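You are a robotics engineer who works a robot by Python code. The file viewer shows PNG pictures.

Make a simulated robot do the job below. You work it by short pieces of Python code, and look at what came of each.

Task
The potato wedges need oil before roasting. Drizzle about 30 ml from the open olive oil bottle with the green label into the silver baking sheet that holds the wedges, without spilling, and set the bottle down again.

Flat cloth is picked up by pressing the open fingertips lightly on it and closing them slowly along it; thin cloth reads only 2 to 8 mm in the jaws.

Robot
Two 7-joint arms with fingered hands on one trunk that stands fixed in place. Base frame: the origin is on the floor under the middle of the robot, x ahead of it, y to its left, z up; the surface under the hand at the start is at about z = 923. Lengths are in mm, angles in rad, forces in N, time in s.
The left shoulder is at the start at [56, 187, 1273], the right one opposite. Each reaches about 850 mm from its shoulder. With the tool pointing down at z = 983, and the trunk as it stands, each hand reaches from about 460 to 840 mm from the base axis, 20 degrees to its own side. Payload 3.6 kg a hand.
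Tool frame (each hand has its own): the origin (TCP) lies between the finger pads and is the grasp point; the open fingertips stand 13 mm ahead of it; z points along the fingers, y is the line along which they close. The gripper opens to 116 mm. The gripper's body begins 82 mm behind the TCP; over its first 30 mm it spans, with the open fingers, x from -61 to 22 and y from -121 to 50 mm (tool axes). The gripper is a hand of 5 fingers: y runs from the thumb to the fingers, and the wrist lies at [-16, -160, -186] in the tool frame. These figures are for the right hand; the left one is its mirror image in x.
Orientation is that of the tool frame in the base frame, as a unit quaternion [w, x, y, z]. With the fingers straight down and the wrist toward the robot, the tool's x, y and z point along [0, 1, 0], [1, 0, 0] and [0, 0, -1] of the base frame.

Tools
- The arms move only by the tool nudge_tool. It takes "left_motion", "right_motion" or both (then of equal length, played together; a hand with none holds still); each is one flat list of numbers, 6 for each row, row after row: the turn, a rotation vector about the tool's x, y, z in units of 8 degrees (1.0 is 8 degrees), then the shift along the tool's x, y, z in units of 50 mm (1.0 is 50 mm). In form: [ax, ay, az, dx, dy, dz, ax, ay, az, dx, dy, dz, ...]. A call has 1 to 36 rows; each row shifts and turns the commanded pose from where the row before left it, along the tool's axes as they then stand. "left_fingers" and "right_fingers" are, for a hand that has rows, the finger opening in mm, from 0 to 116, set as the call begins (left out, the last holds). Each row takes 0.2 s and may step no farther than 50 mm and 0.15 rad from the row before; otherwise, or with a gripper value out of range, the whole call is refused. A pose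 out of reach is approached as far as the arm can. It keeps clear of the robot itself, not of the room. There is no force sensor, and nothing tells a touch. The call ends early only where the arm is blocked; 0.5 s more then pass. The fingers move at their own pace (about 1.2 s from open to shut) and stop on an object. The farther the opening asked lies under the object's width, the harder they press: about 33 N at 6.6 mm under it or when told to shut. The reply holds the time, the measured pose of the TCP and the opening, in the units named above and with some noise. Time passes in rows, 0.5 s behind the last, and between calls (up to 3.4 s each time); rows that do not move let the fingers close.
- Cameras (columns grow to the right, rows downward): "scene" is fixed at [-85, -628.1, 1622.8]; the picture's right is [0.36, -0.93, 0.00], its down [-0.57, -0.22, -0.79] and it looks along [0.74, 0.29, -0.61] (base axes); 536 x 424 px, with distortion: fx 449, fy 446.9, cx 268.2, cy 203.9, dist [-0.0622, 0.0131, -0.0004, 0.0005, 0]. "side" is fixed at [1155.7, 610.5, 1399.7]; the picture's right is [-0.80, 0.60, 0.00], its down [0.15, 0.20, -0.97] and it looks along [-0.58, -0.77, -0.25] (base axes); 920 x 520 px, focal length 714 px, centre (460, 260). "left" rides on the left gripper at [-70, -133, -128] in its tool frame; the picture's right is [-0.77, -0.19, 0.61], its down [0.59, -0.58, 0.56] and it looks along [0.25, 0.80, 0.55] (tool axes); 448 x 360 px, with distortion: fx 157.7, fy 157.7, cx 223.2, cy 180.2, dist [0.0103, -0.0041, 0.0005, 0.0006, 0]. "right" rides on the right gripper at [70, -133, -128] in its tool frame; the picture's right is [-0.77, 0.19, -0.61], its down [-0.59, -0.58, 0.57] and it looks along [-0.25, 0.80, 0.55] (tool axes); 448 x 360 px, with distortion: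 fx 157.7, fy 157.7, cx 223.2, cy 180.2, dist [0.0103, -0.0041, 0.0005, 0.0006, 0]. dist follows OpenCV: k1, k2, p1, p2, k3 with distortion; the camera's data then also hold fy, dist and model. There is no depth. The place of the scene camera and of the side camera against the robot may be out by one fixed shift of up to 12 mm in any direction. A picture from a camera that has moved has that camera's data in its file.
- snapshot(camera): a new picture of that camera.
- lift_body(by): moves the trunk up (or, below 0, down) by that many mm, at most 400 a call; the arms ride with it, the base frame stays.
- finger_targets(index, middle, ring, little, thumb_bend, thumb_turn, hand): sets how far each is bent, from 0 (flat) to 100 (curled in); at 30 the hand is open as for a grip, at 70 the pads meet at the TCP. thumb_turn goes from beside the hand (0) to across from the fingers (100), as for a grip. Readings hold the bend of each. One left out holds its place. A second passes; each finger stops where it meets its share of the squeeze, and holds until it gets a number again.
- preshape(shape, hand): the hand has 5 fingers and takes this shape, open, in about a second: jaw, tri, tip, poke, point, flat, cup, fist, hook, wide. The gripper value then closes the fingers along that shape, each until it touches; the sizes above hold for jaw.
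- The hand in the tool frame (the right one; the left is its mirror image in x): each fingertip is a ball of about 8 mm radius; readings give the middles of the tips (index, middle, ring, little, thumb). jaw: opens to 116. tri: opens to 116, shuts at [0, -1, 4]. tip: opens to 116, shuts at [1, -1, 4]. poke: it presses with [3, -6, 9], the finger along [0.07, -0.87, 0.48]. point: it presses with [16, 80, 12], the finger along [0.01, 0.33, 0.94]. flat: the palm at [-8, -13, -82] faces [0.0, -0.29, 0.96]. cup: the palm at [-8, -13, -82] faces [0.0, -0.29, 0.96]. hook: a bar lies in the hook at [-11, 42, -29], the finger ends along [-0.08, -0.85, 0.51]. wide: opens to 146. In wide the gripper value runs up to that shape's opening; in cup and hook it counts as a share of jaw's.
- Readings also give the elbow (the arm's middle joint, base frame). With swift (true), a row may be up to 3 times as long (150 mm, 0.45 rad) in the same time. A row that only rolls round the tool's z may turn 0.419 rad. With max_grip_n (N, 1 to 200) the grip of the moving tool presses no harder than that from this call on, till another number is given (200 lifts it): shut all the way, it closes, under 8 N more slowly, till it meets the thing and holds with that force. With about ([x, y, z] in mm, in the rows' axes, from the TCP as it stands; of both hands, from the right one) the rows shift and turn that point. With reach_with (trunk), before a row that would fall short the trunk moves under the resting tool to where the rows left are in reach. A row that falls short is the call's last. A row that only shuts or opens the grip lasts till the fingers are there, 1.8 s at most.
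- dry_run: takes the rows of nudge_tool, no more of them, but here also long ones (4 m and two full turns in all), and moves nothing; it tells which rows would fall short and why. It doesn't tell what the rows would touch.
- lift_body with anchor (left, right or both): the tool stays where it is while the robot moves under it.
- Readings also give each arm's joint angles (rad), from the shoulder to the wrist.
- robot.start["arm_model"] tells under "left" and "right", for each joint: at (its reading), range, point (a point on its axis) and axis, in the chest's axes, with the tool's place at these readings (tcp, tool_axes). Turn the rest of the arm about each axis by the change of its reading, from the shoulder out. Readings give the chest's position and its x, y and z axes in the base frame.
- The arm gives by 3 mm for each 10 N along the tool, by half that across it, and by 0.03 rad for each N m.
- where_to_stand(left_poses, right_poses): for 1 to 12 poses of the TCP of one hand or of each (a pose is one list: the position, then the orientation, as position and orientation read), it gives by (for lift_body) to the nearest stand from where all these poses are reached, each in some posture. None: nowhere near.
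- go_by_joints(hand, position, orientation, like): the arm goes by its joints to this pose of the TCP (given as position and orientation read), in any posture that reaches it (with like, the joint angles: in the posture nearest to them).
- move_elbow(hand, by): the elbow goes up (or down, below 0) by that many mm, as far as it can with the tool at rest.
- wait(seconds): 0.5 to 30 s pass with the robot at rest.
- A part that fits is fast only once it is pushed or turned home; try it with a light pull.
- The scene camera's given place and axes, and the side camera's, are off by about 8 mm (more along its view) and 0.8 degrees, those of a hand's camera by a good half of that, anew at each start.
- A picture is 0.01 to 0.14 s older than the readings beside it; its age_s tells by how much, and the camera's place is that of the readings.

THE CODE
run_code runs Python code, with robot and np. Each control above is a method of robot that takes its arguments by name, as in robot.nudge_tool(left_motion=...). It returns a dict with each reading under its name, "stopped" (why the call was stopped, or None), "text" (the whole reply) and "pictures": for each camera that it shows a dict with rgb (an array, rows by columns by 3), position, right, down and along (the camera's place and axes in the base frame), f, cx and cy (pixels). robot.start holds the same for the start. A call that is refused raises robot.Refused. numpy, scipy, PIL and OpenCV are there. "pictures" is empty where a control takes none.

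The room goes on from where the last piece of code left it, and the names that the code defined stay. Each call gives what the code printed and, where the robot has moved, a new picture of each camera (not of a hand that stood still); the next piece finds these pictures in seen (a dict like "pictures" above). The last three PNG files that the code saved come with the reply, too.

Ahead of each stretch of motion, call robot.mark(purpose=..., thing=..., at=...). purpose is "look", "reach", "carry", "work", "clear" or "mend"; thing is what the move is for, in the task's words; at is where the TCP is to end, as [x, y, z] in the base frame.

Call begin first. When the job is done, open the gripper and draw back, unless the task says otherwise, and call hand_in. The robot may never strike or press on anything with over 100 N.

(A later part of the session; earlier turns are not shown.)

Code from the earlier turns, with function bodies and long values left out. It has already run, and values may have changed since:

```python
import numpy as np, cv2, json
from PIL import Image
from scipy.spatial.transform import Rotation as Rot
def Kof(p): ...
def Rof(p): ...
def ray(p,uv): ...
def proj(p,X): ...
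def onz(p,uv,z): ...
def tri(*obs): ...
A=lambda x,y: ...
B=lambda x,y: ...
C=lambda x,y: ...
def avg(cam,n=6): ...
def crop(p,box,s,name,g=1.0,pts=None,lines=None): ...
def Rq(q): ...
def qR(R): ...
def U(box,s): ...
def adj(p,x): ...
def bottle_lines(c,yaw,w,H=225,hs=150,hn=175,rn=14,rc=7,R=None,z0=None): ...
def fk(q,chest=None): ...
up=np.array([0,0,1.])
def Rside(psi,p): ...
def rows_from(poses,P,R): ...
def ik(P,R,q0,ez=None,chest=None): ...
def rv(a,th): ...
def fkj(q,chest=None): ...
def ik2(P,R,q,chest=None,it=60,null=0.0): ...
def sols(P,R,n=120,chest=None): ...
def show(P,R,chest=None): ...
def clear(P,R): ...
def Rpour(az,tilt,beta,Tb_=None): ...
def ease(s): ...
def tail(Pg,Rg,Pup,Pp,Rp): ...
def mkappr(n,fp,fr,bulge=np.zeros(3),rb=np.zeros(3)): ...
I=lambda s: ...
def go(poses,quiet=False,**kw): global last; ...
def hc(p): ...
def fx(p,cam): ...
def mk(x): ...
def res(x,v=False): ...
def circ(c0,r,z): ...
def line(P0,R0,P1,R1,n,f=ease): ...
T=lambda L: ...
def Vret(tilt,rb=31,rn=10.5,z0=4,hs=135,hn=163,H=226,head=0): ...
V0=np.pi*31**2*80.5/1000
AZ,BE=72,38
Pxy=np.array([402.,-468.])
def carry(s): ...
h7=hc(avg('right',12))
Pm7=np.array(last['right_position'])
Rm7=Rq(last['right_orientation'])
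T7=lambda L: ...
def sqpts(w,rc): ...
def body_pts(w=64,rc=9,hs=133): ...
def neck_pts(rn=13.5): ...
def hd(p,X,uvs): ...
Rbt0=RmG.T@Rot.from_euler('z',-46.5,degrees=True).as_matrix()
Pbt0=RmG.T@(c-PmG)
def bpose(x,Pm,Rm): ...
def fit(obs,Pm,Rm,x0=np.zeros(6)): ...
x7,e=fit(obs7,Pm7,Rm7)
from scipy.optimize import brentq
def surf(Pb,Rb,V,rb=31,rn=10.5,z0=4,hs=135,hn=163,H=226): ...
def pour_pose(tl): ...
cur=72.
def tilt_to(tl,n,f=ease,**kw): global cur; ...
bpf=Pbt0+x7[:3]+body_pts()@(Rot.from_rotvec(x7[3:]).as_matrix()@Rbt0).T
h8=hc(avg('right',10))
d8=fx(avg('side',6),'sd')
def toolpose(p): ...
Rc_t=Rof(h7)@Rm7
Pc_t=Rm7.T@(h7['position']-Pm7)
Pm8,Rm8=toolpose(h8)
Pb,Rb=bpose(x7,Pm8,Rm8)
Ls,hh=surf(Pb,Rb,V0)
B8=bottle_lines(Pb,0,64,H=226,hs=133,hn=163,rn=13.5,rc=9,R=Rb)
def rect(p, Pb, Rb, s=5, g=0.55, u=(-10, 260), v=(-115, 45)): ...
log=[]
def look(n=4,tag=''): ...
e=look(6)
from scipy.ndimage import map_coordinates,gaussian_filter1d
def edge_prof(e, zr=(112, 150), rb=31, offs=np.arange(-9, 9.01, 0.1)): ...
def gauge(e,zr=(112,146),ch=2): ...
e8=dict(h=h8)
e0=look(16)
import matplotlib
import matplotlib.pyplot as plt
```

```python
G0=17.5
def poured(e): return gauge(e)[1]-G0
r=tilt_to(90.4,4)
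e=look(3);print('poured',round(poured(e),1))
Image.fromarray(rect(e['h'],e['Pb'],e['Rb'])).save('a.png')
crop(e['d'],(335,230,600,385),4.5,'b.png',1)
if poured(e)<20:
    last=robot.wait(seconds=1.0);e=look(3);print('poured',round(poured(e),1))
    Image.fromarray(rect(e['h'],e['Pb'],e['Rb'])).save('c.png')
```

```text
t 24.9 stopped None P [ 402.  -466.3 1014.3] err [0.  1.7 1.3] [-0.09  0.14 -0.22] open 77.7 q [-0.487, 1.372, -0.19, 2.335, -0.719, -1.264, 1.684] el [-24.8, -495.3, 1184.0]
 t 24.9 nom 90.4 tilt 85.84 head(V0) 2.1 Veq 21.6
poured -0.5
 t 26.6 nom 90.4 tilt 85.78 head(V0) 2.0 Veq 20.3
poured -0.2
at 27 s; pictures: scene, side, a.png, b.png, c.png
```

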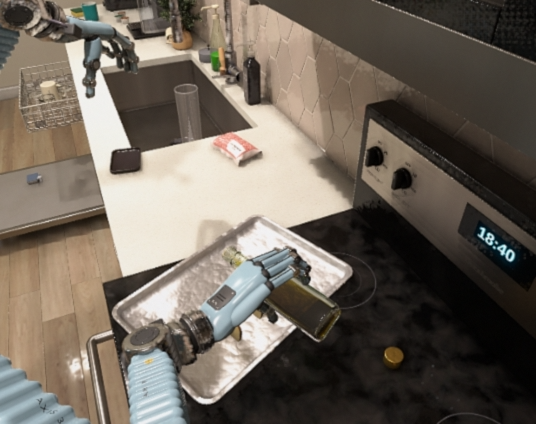

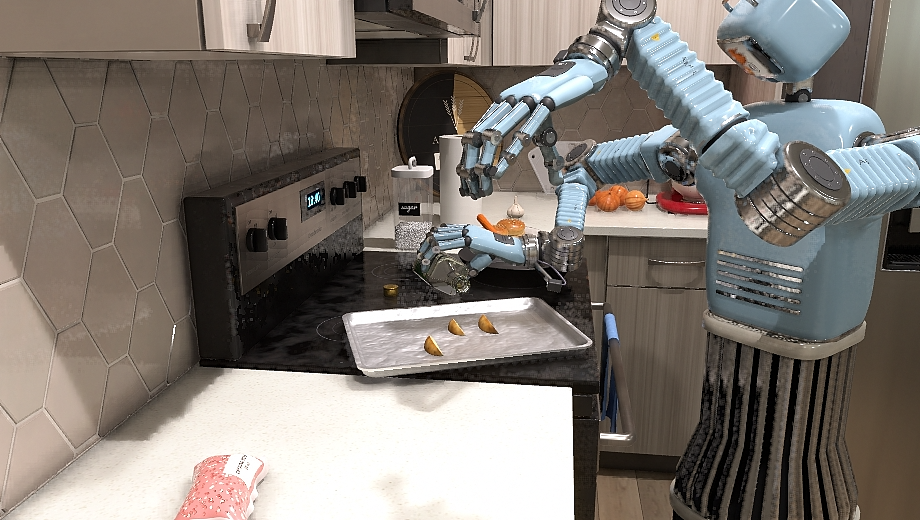

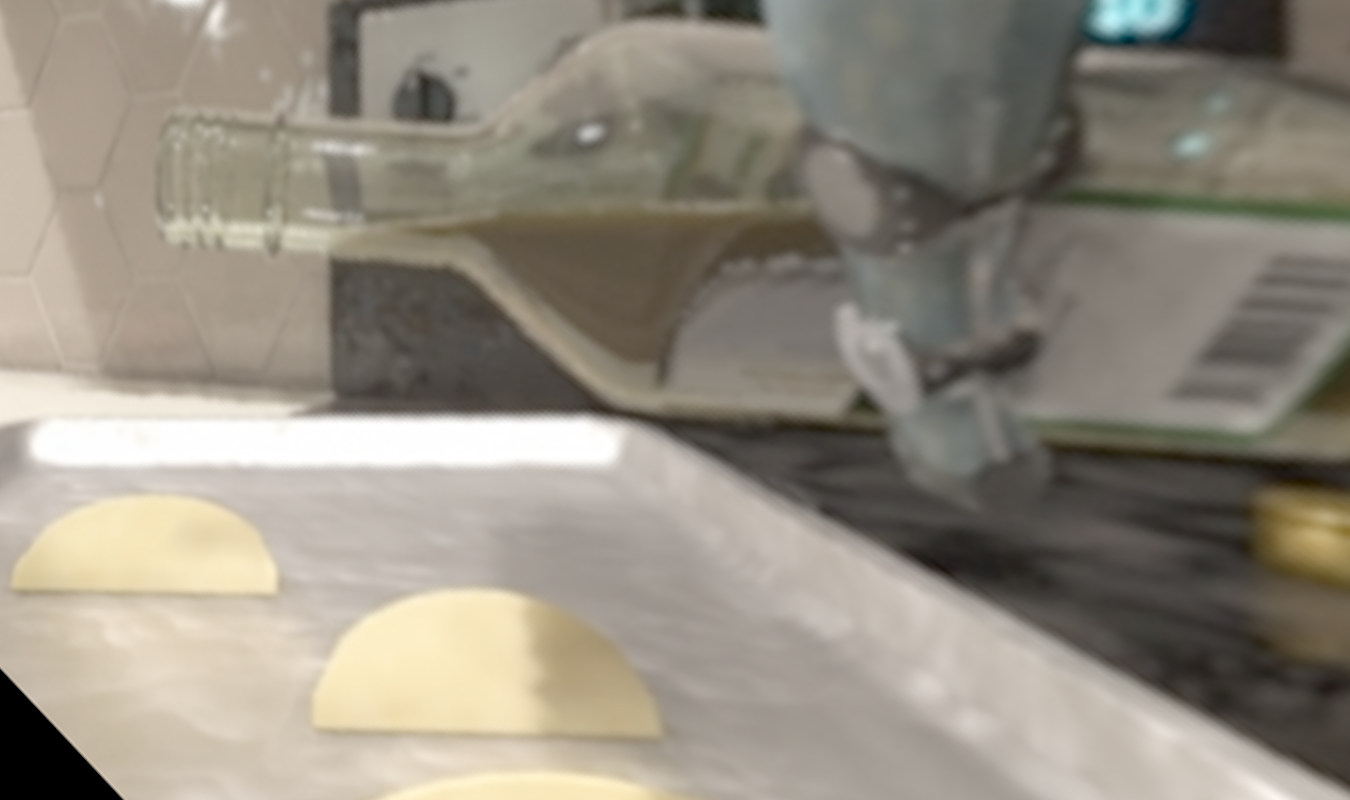

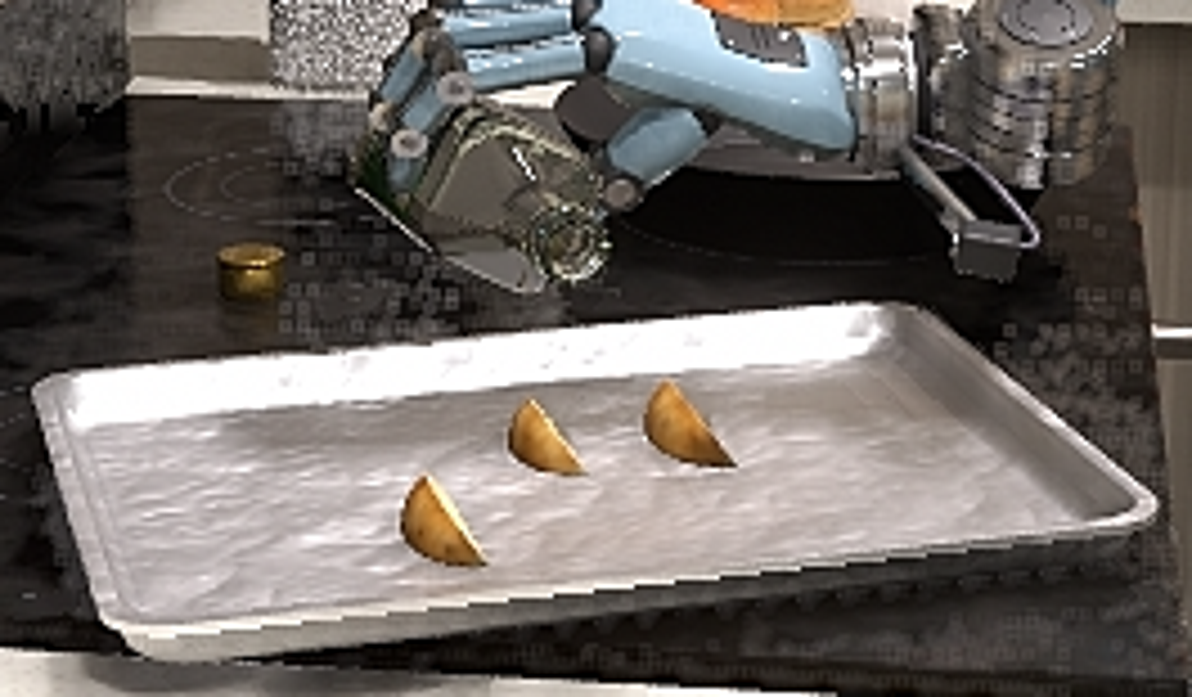

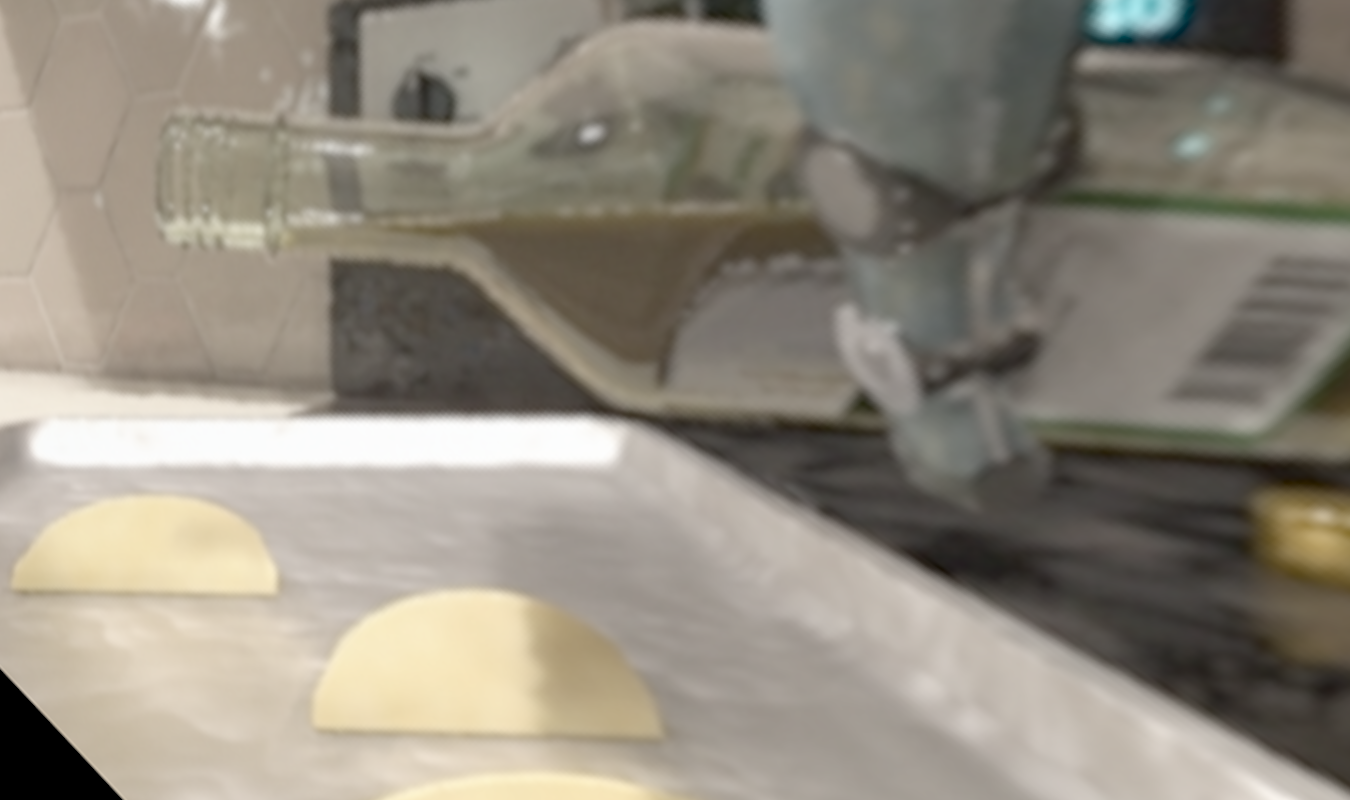

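```python
r=tilt_to(91.8,4)
e=look(3);print('poured',round(poured(e),1))
Image.fromarray(rect(e['h'],e['Pb'],e['Rb'])).save('a.png')
if poured(e)<20:
    last=robot.wait(seconds=1.0);e=look(3);print('poured',round(poured(e),1))
    Image.fromarray(rect(e['h'],e['Pb'],e['Rb'])).save('c.png')
crop(e['d'],(335,230,600,385),4.5,'b.png',1)
```

```text
t 27.8 stopped None P [ 402.9 -466.8 1014.7] err [0.9 1.2 1.7] [ 0.16  0.06 -0.2 ] open 77.7 q [-0.475, 1.368, -0.201, 2.332, -0.723, -1.269, 1.663] el [-19.6, -494.7, 1181.6]
 t 27.8 nom 91.8 tilt 87.03 head(V0) 4.9 Veq 50.5
poured -3.8
 t 31.6 nom 91.8 tilt 86.92 head(V0) 4.7 Veq 47.8
poured 19.4
at 32 s; pictures: scene, side, a.png, c.png, b.png
```

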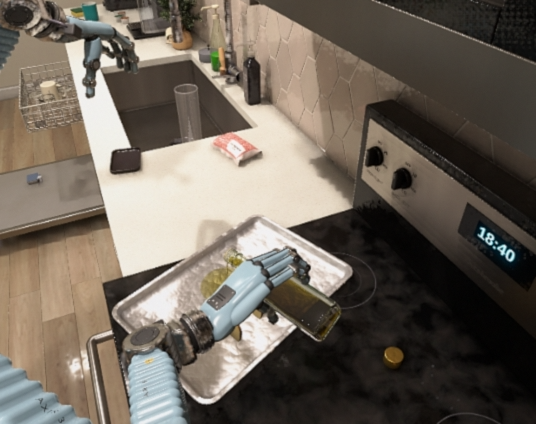

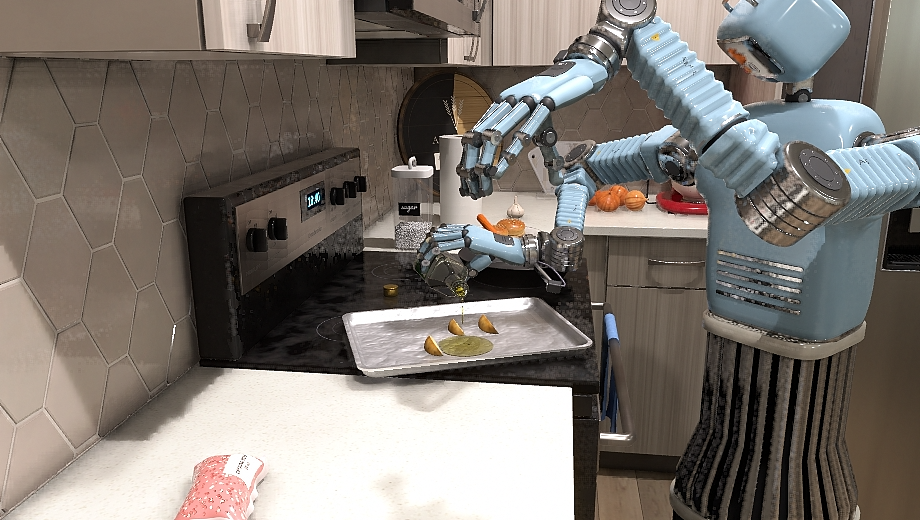

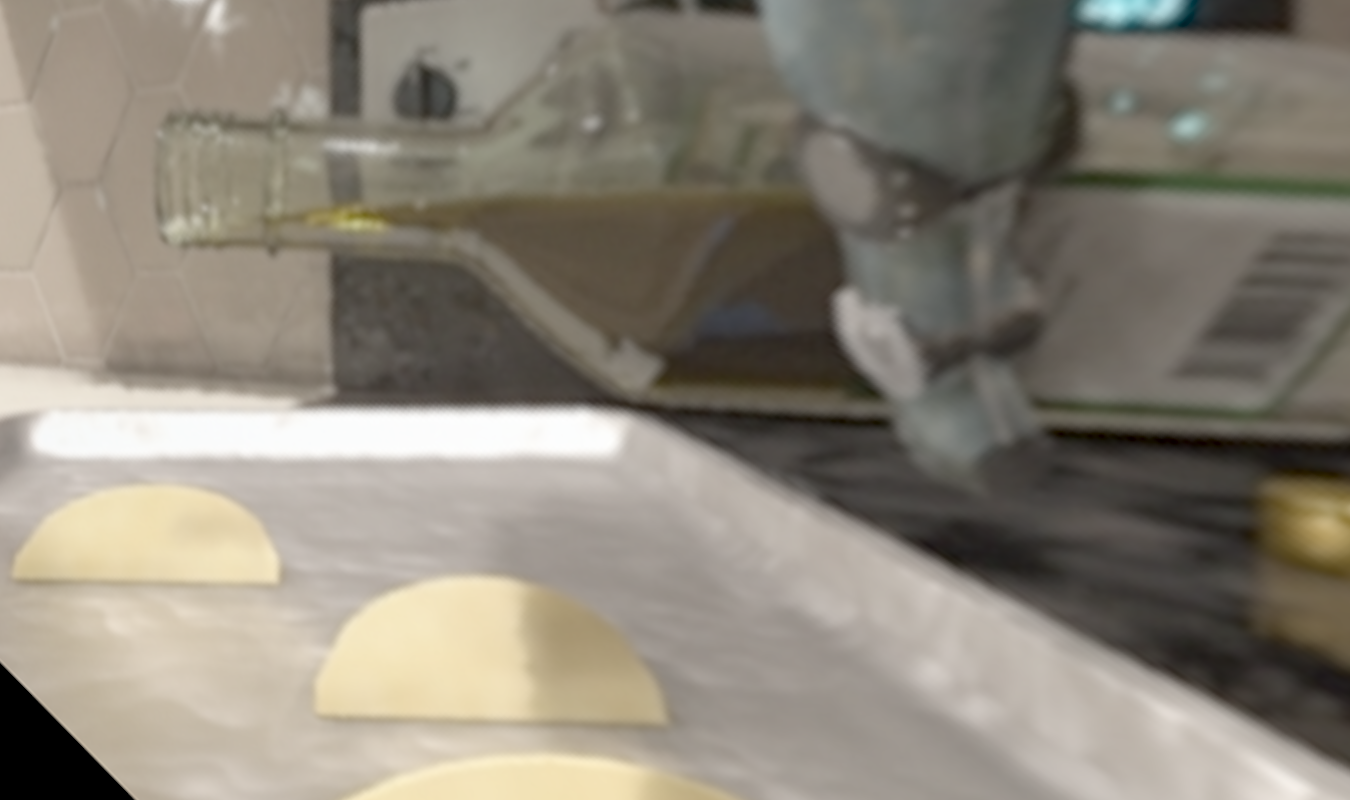

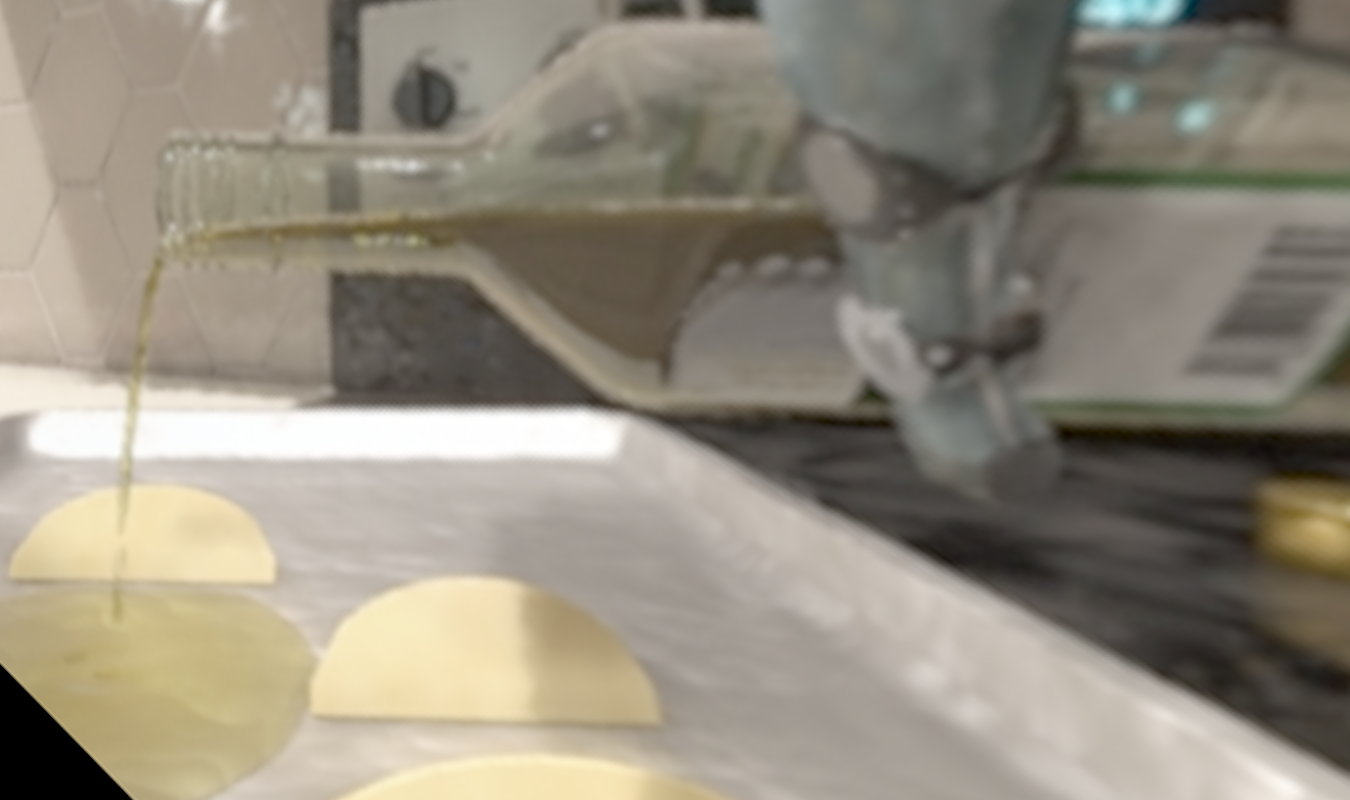

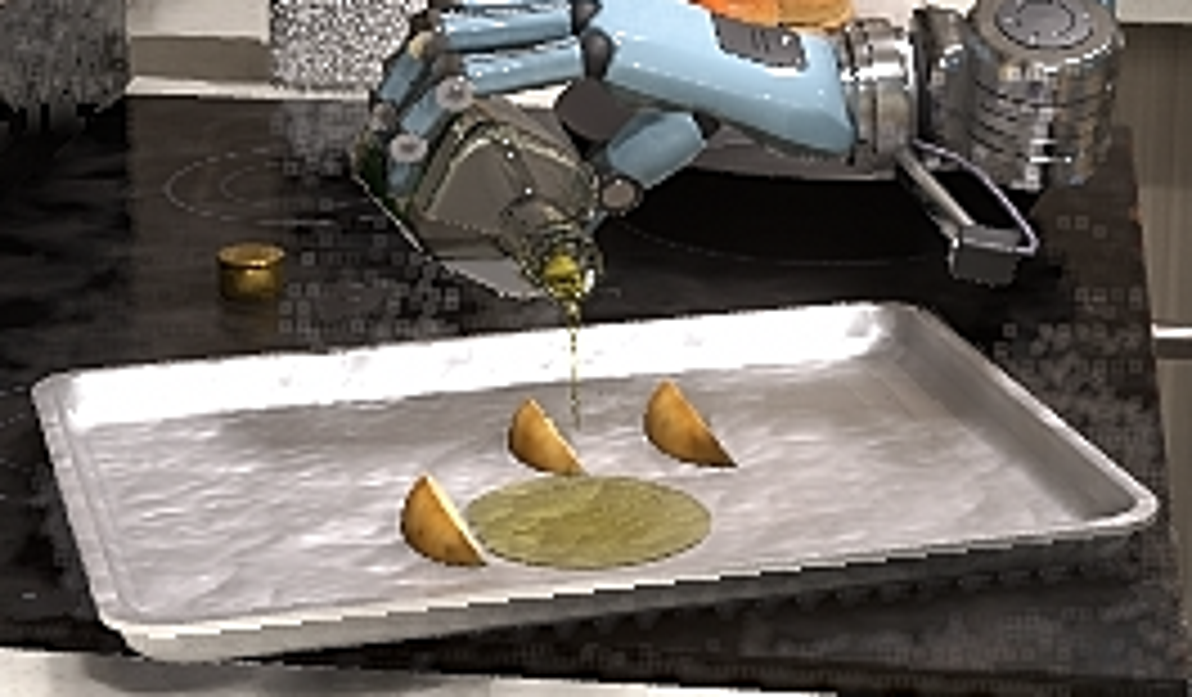

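```python
pa=robot.snapshot(camera='right');pb=robot.snapshot(camera='side')
r=tilt_to(84.5,3,f=lambda s:1-(1-s)**1.5)
print(pa['text'],pb['text'])
ea=dict(h=hc(pa['pictures']['right']),d=fx(pb['pictures']['side'],'sd'));ea['Pb'],ea['Rb']=bpose(x7,*toolpose(ea['h']))
e=look(4)
Image.fromarray(rect(ea['h'],ea['Pb'],ea['Rb'])).save('a.png')
Image.fromarray(rect(e['h'],e['Pb'],e['Rb'])).save('c.png')
crop(ea['d'],(335,230,600,385),4.5,'b.png',1)
```

```text
t 36.3 stopped None P [ 402.  -466.9 1020.9] err [0.  1.1 2.4] [-0.09 -0.09 -0.12] open 77.7 q [-0.546, 1.395, -0.113, 2.349, -0.674, -1.234, 1.789] el [-26.9, -497.6, 1194.6]
taken taken
 t 36.3 nom 84.5 tilt 79.71 head(V0) -13.2 Veq -117.1
at 37 s; pictures: scene, right, side, a.png, c.png, b.png
```

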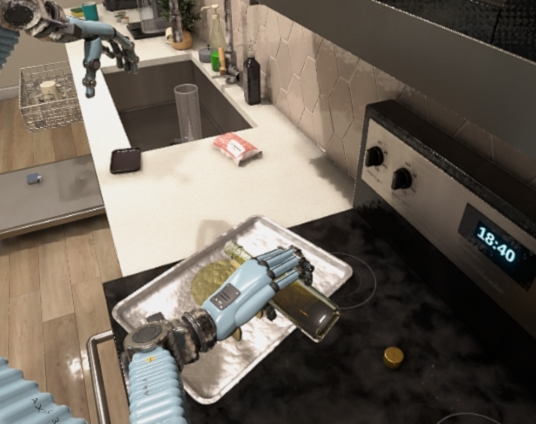

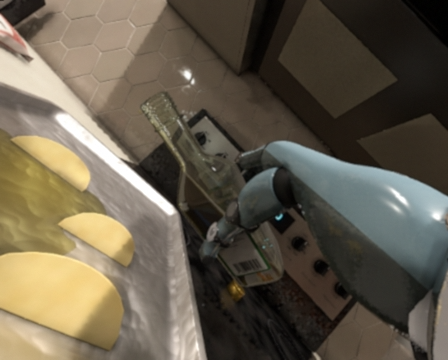

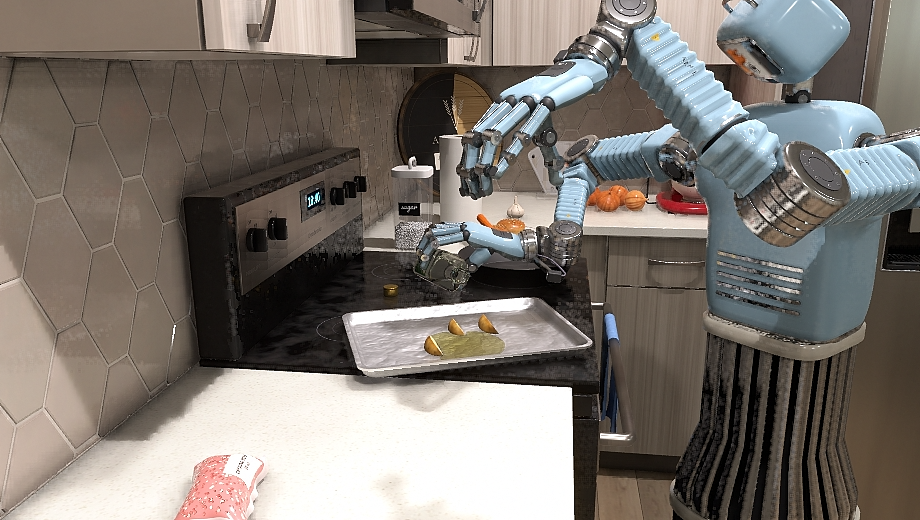

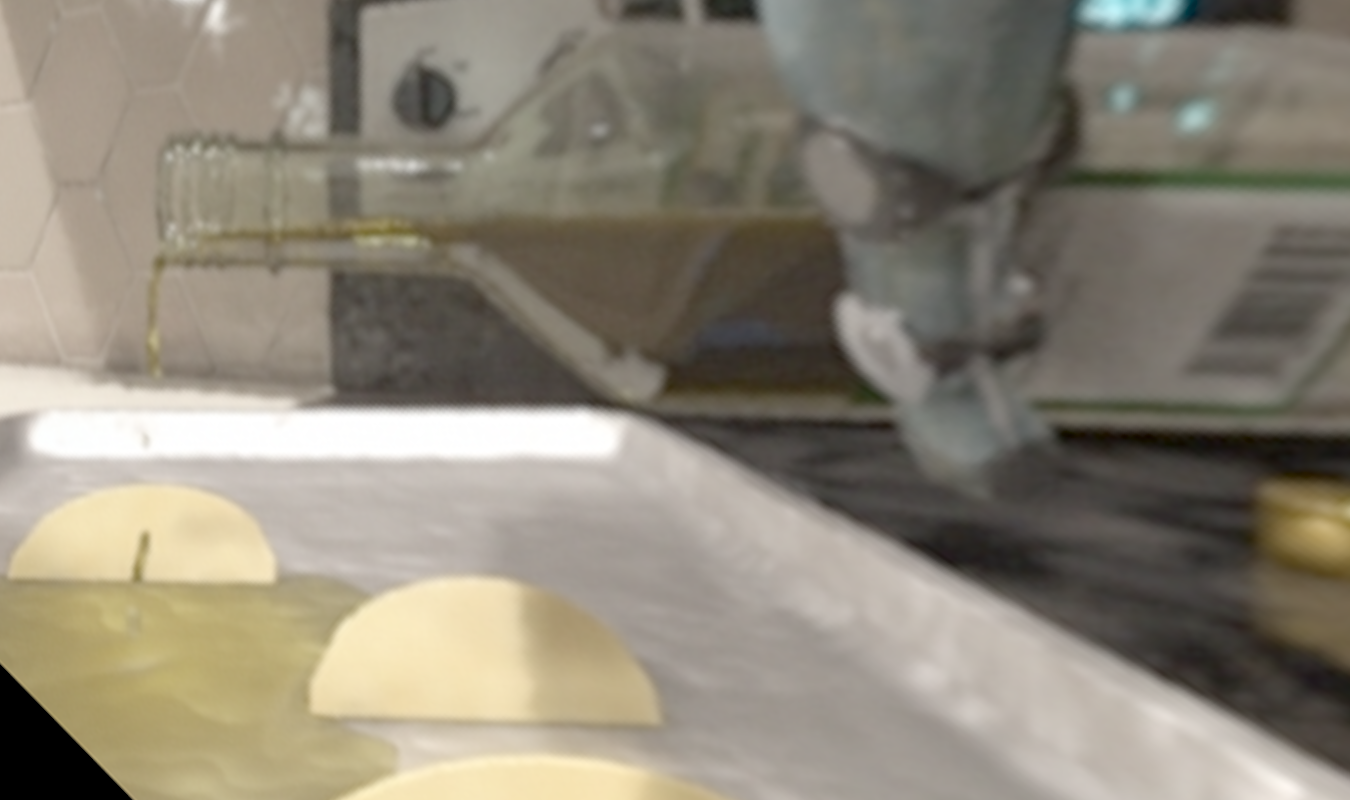

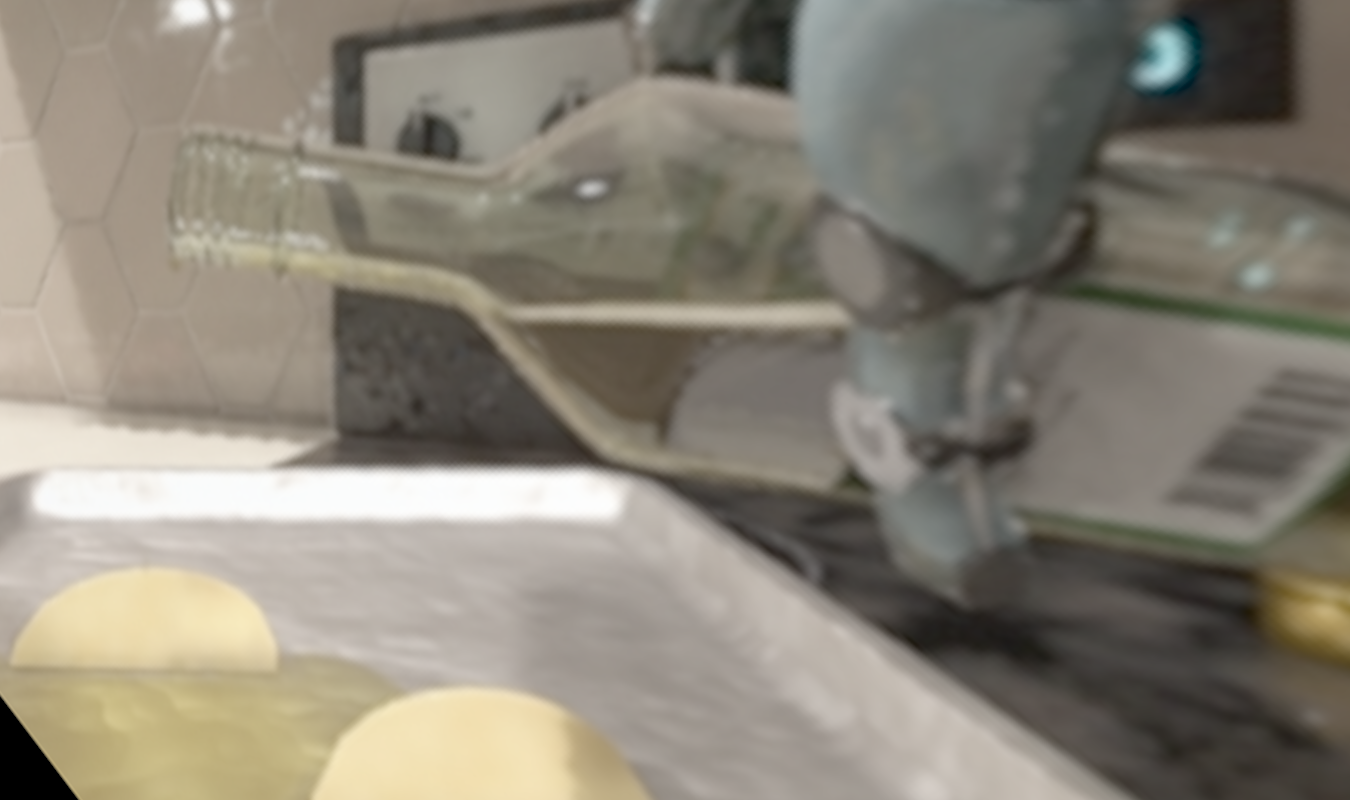

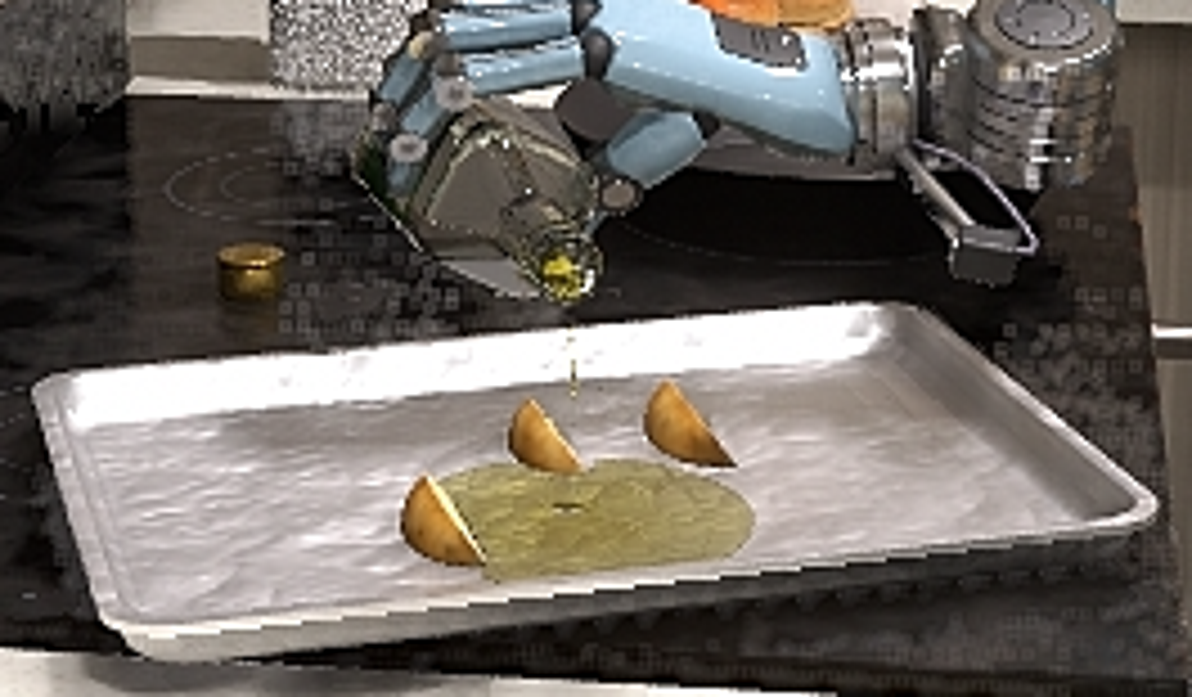

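```python
h9=hc(avg('right',16));d9=fx(avg('side',10),'sd');s9=fx(avg('scene',10),'sc')
Pm9,Rm9=toolpose(h9)
Pb,Rb=bpose(x7,Pm9,Rm9);B9=bottle_lines(Pb,0,64,H=226,hs=133,hn=163,rn=13.5,rc=9,R=Rb)
crop(h9,(120,70,310,300),5,'a.png',.55)
crop(s9,(170,205,355,355),6,'b.png',.8,lines=B9[:1]+B9[-1:])
crop(d9,(395,200,525,375),7,'c.png',.65,lines=B9[:1]+B9[-1:])
r=robot.dry_run(right_motion=[0.]*6);print(r['text']);print(last['right_fingertips'],last['right_bend'])
```

```text
every row is in reach
right fingertips at the last pose, as now bent (base frame): [[435.0, -473.0, 1035.0], [426.0, -489.0, 1039.0], [416.0, -501.0, 1046.0], [396.0, -507.0, 1060.0], [370.0, -455.0, 986.0]]
[[8.9, 35.4, 5.8], [-9.6, 36.1, 5.5], [-26.5, 36.6, 1.1], [-44.1, 33.1, -16.6], [-0.1, -46.6, 5.7]] [51.0, 50.0, 50.0, 55.0, 42.0, 99.0]
at 37 s; pictures: scene, side, a.png, b.png, c.png
```

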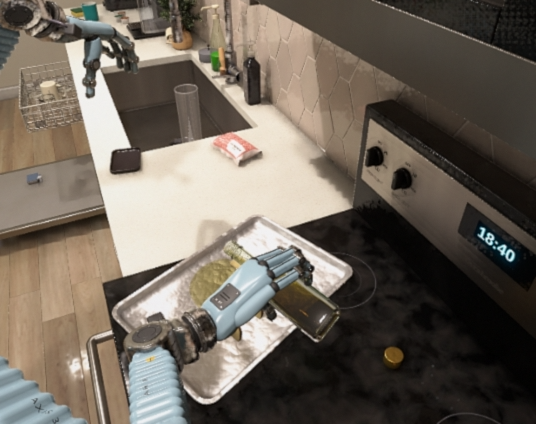

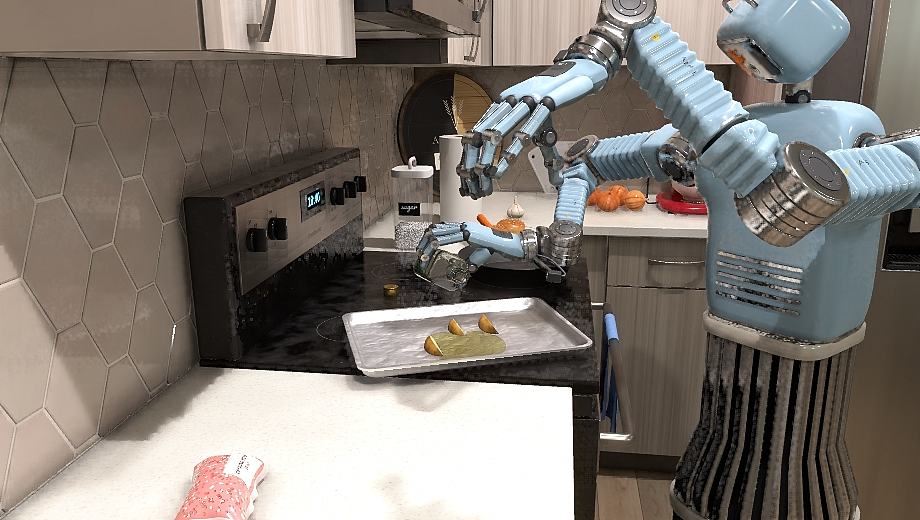

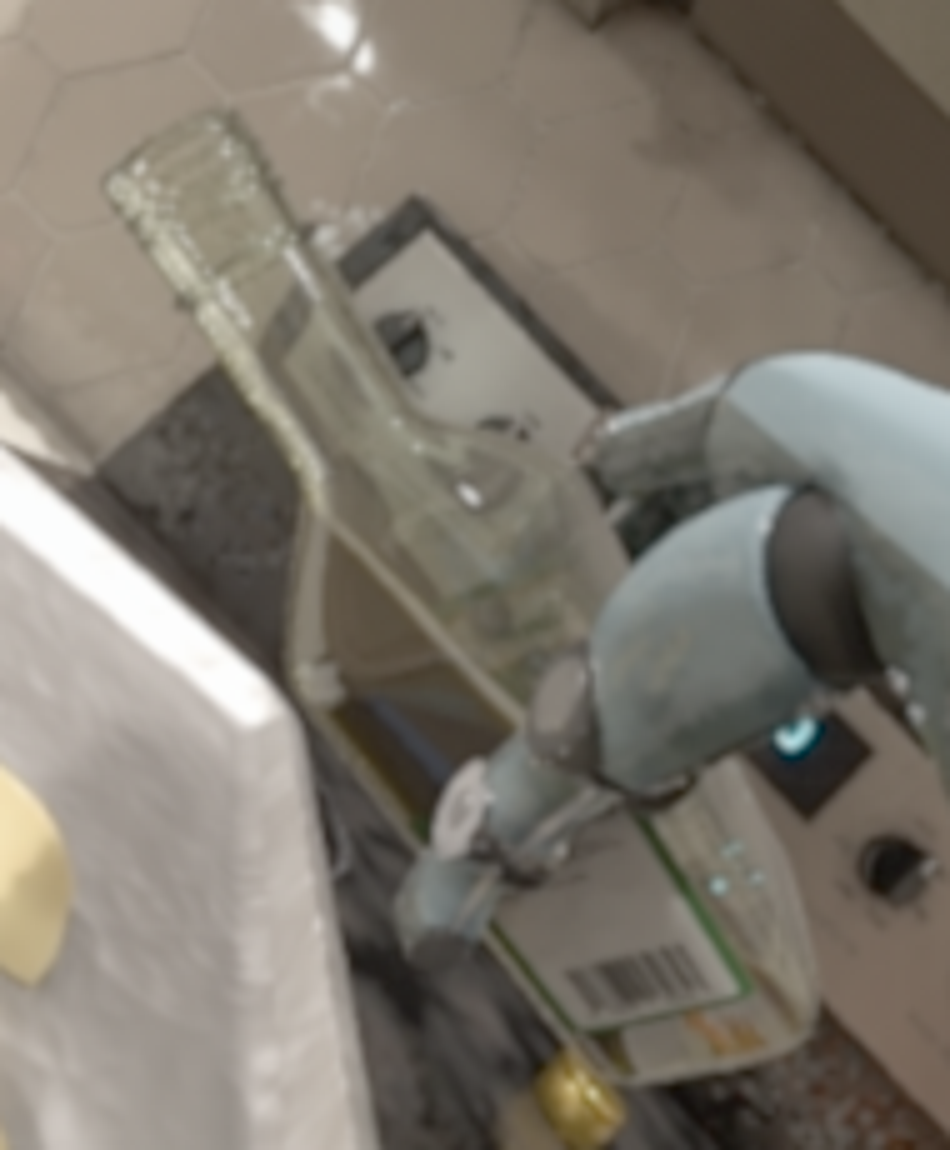

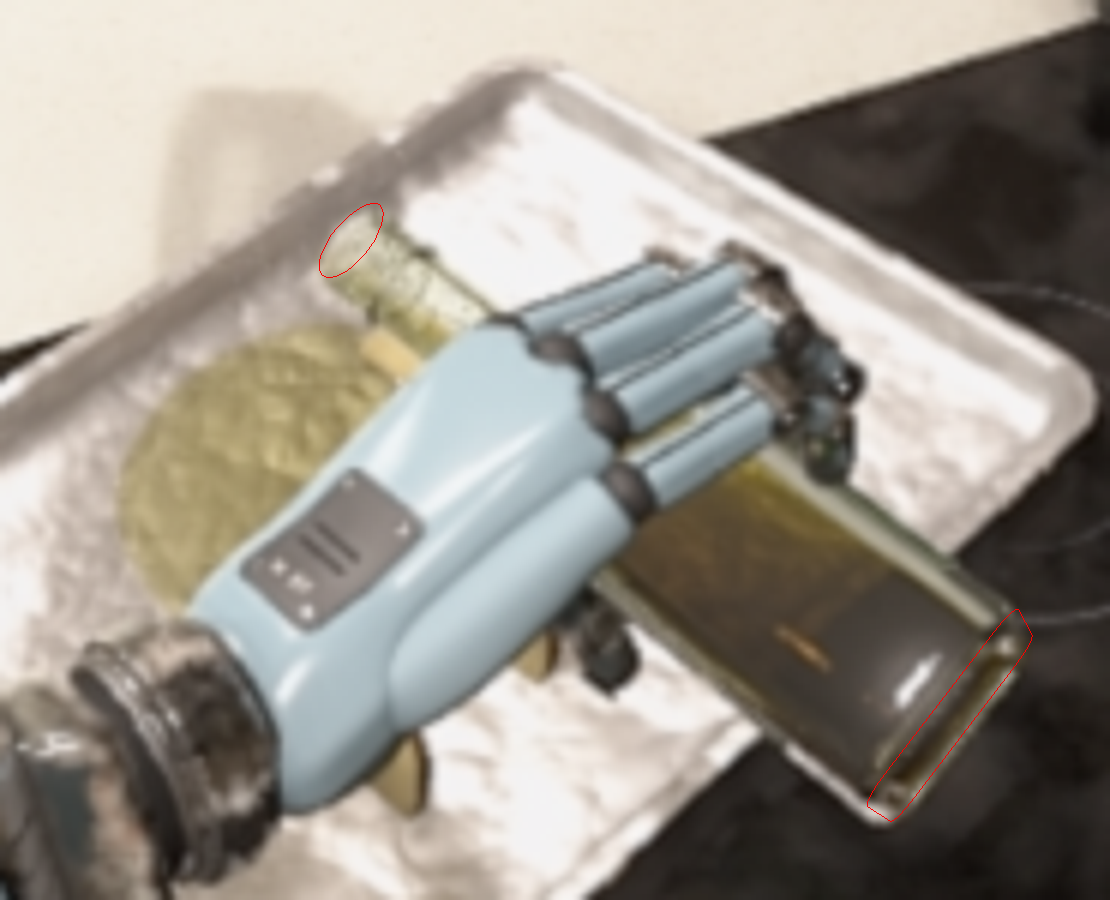

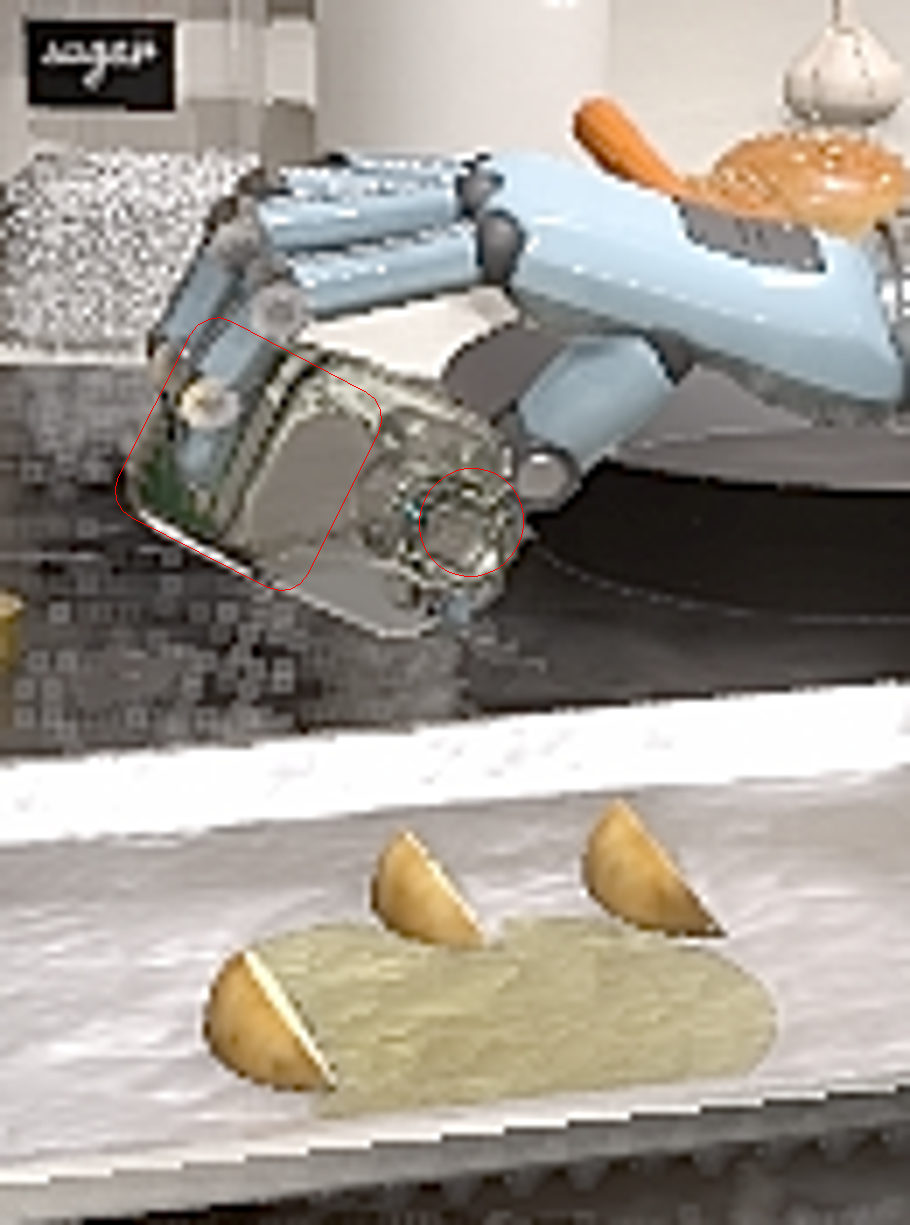

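```python
def upimg(p,s=5):
    g=p['rgb'].astype(np.float32);return cv2.resize(g,None,fx=s,fy=s,interpolation=cv2.INTER_CUBIC)
def feat(g): 
    l=np.log(np.maximum(g,1)+10);return (cv2.GaussianBlur(l,(0,0),2)-cv2.GaussianBlur(l,(0,0),12)).astype(np.float32)
def track(pA,pB,xy,hw=(35,35),sr=35):
    FA,FB=feat(upimg(pA)),feat(upimg(pB));out=[]
    for (x,y),w in zip(xy,hw):
        X,Y=int(x+600),int(y+350);Tm=FA[Y-w:Y+w+1,X-w:X+w+1];W=FB[Y-w-sr:Y+w+sr+1,X-w-sr:X+w+sr+1]
        m=cv2.matchTemplate(W,Tm,cv2.TM_CCOEFF_NORMED);j,i=np.unravel_index(m.argmax(),m.shape)
        out.append((i-sr,j-sr,round(float(m.max()),2)))
    return out
pts_=[(630,978),(735,992),(568,1020),(680,890),(515,945),(190,160),(215,285),(315,470),(425,408),(300,665),(790,1040),(365,770)]
hw=[45,25,22,30,22,75,30,30,28,35,35,30]
for a_,b_ in((h8,h9),(e0['h'],h9),(h8,e0['h']),(h7,h8)): print(track(a_,b_,pts_,hw))
def sidebyside(ps,box,s,name,g=.55):
    ims=[]
    for p in ps:
        a=np.clip(255*(p['rgb']/255.)**g,0,255).astype(np.uint8);im=Image.fromarray(a).crop(box);ims.append(np.array(im.resize((im.width*s,im.height*s),Image.BICUBIC)))
    Image.fromarray(np.hstack(ims)).save(name)
sidebyside([h8,h9],(165,140,240,235),10,'a.png')
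sidebyside([h8,h9],(210,215,290,295),9,'b.png')
```

```text
[(np.int64(5), np.int64(-1), 0.86), (np.int64(4), np.int64(-4), 0.73), (np.int64(7), np.int64(3), 0.76), (np.int64(4), np.int64(1), 0.97), (np.int64(25), np.int64(30), 0.8), (np.int64(-16), np.int64(12), 0.64), (np.int64(-13), np.int64(11), 0.84), (np.int64(-5), np.int64(12), 0.84), (np.int64(-7), np.int64(4), 0.71), (np.int64(-1), np.int64(8), 0.91), (np.int64(10), np.int64(-1), 0.84), (np.int64(-25), np.int64(-11), 0.71)]
[(np.int64(6), np.int64(2), 0.95), (np.int64(5), np.int64(-2), 0.88), (np.int64(7), np.int64(4), 0.95), (np.int64(2), np.int64(-1), 0.94), (np.int64(6), np.int64(6), 0.99), (np.int64(-15), np.int64(12), 0.63), (np.int64(-13), np.int64(10), 0.8), (np.int64(-11), np.int64(3), 0.81), (np.int64(-8), np.int64(5), 0.86), (np.int64(0), np.int64(9), 0.95), (np.int64(-35), np.int64(15), 0.64), (np.int64(2), np.int64(9), 0.88)]
[(np.int64(-1), np.int64(-3), 0.81), (np.int64(-2), np.int64(-1), 0.84), (np.int64(-1), np.int64(-2), 0.73), (np.int64(1), np.int64(1), 0.94), (np.int64(10), np.int64(13), 0.85), (np.int64(0), np.int64(0), 0.76), (np.int64(0), np.int64(0), 0.91), (np.int64(-16), np.int64(-35), 0.75), (np.int64(3), np.int64(2), 0.66), (np.int64(0), np.int64(1), 0.9), (np.int64(-2), np.int64(1), 0.47), (np.int64(-9), np.int64(-1), 0.88)]
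[(np.int64(2), np.int64(2), 0.7), (np.int64(-3), np.int64(1), 0.8), (np.int64(0), np.int64(3), 0.6), (np.int64(-11), np.int64(-16), 0.92), (np.int64(1), np.int64(3), 0.67), (np.int64(-1), np.int64(0), 0.67), (np.int64(-2), np.int64(1), 0.85), (np.int64(-3), np.int64(-13), 0.67), (np.int64(-2), np.int64(0), 0.77), (np.int64(-1), np.int64(-35), 0.73), (np.int64(-3), np.int64(3), 0.68), (np.int64(-8), np.int64(-15), 0.88)]
at 37 s; pictures: a.png, b.png
```

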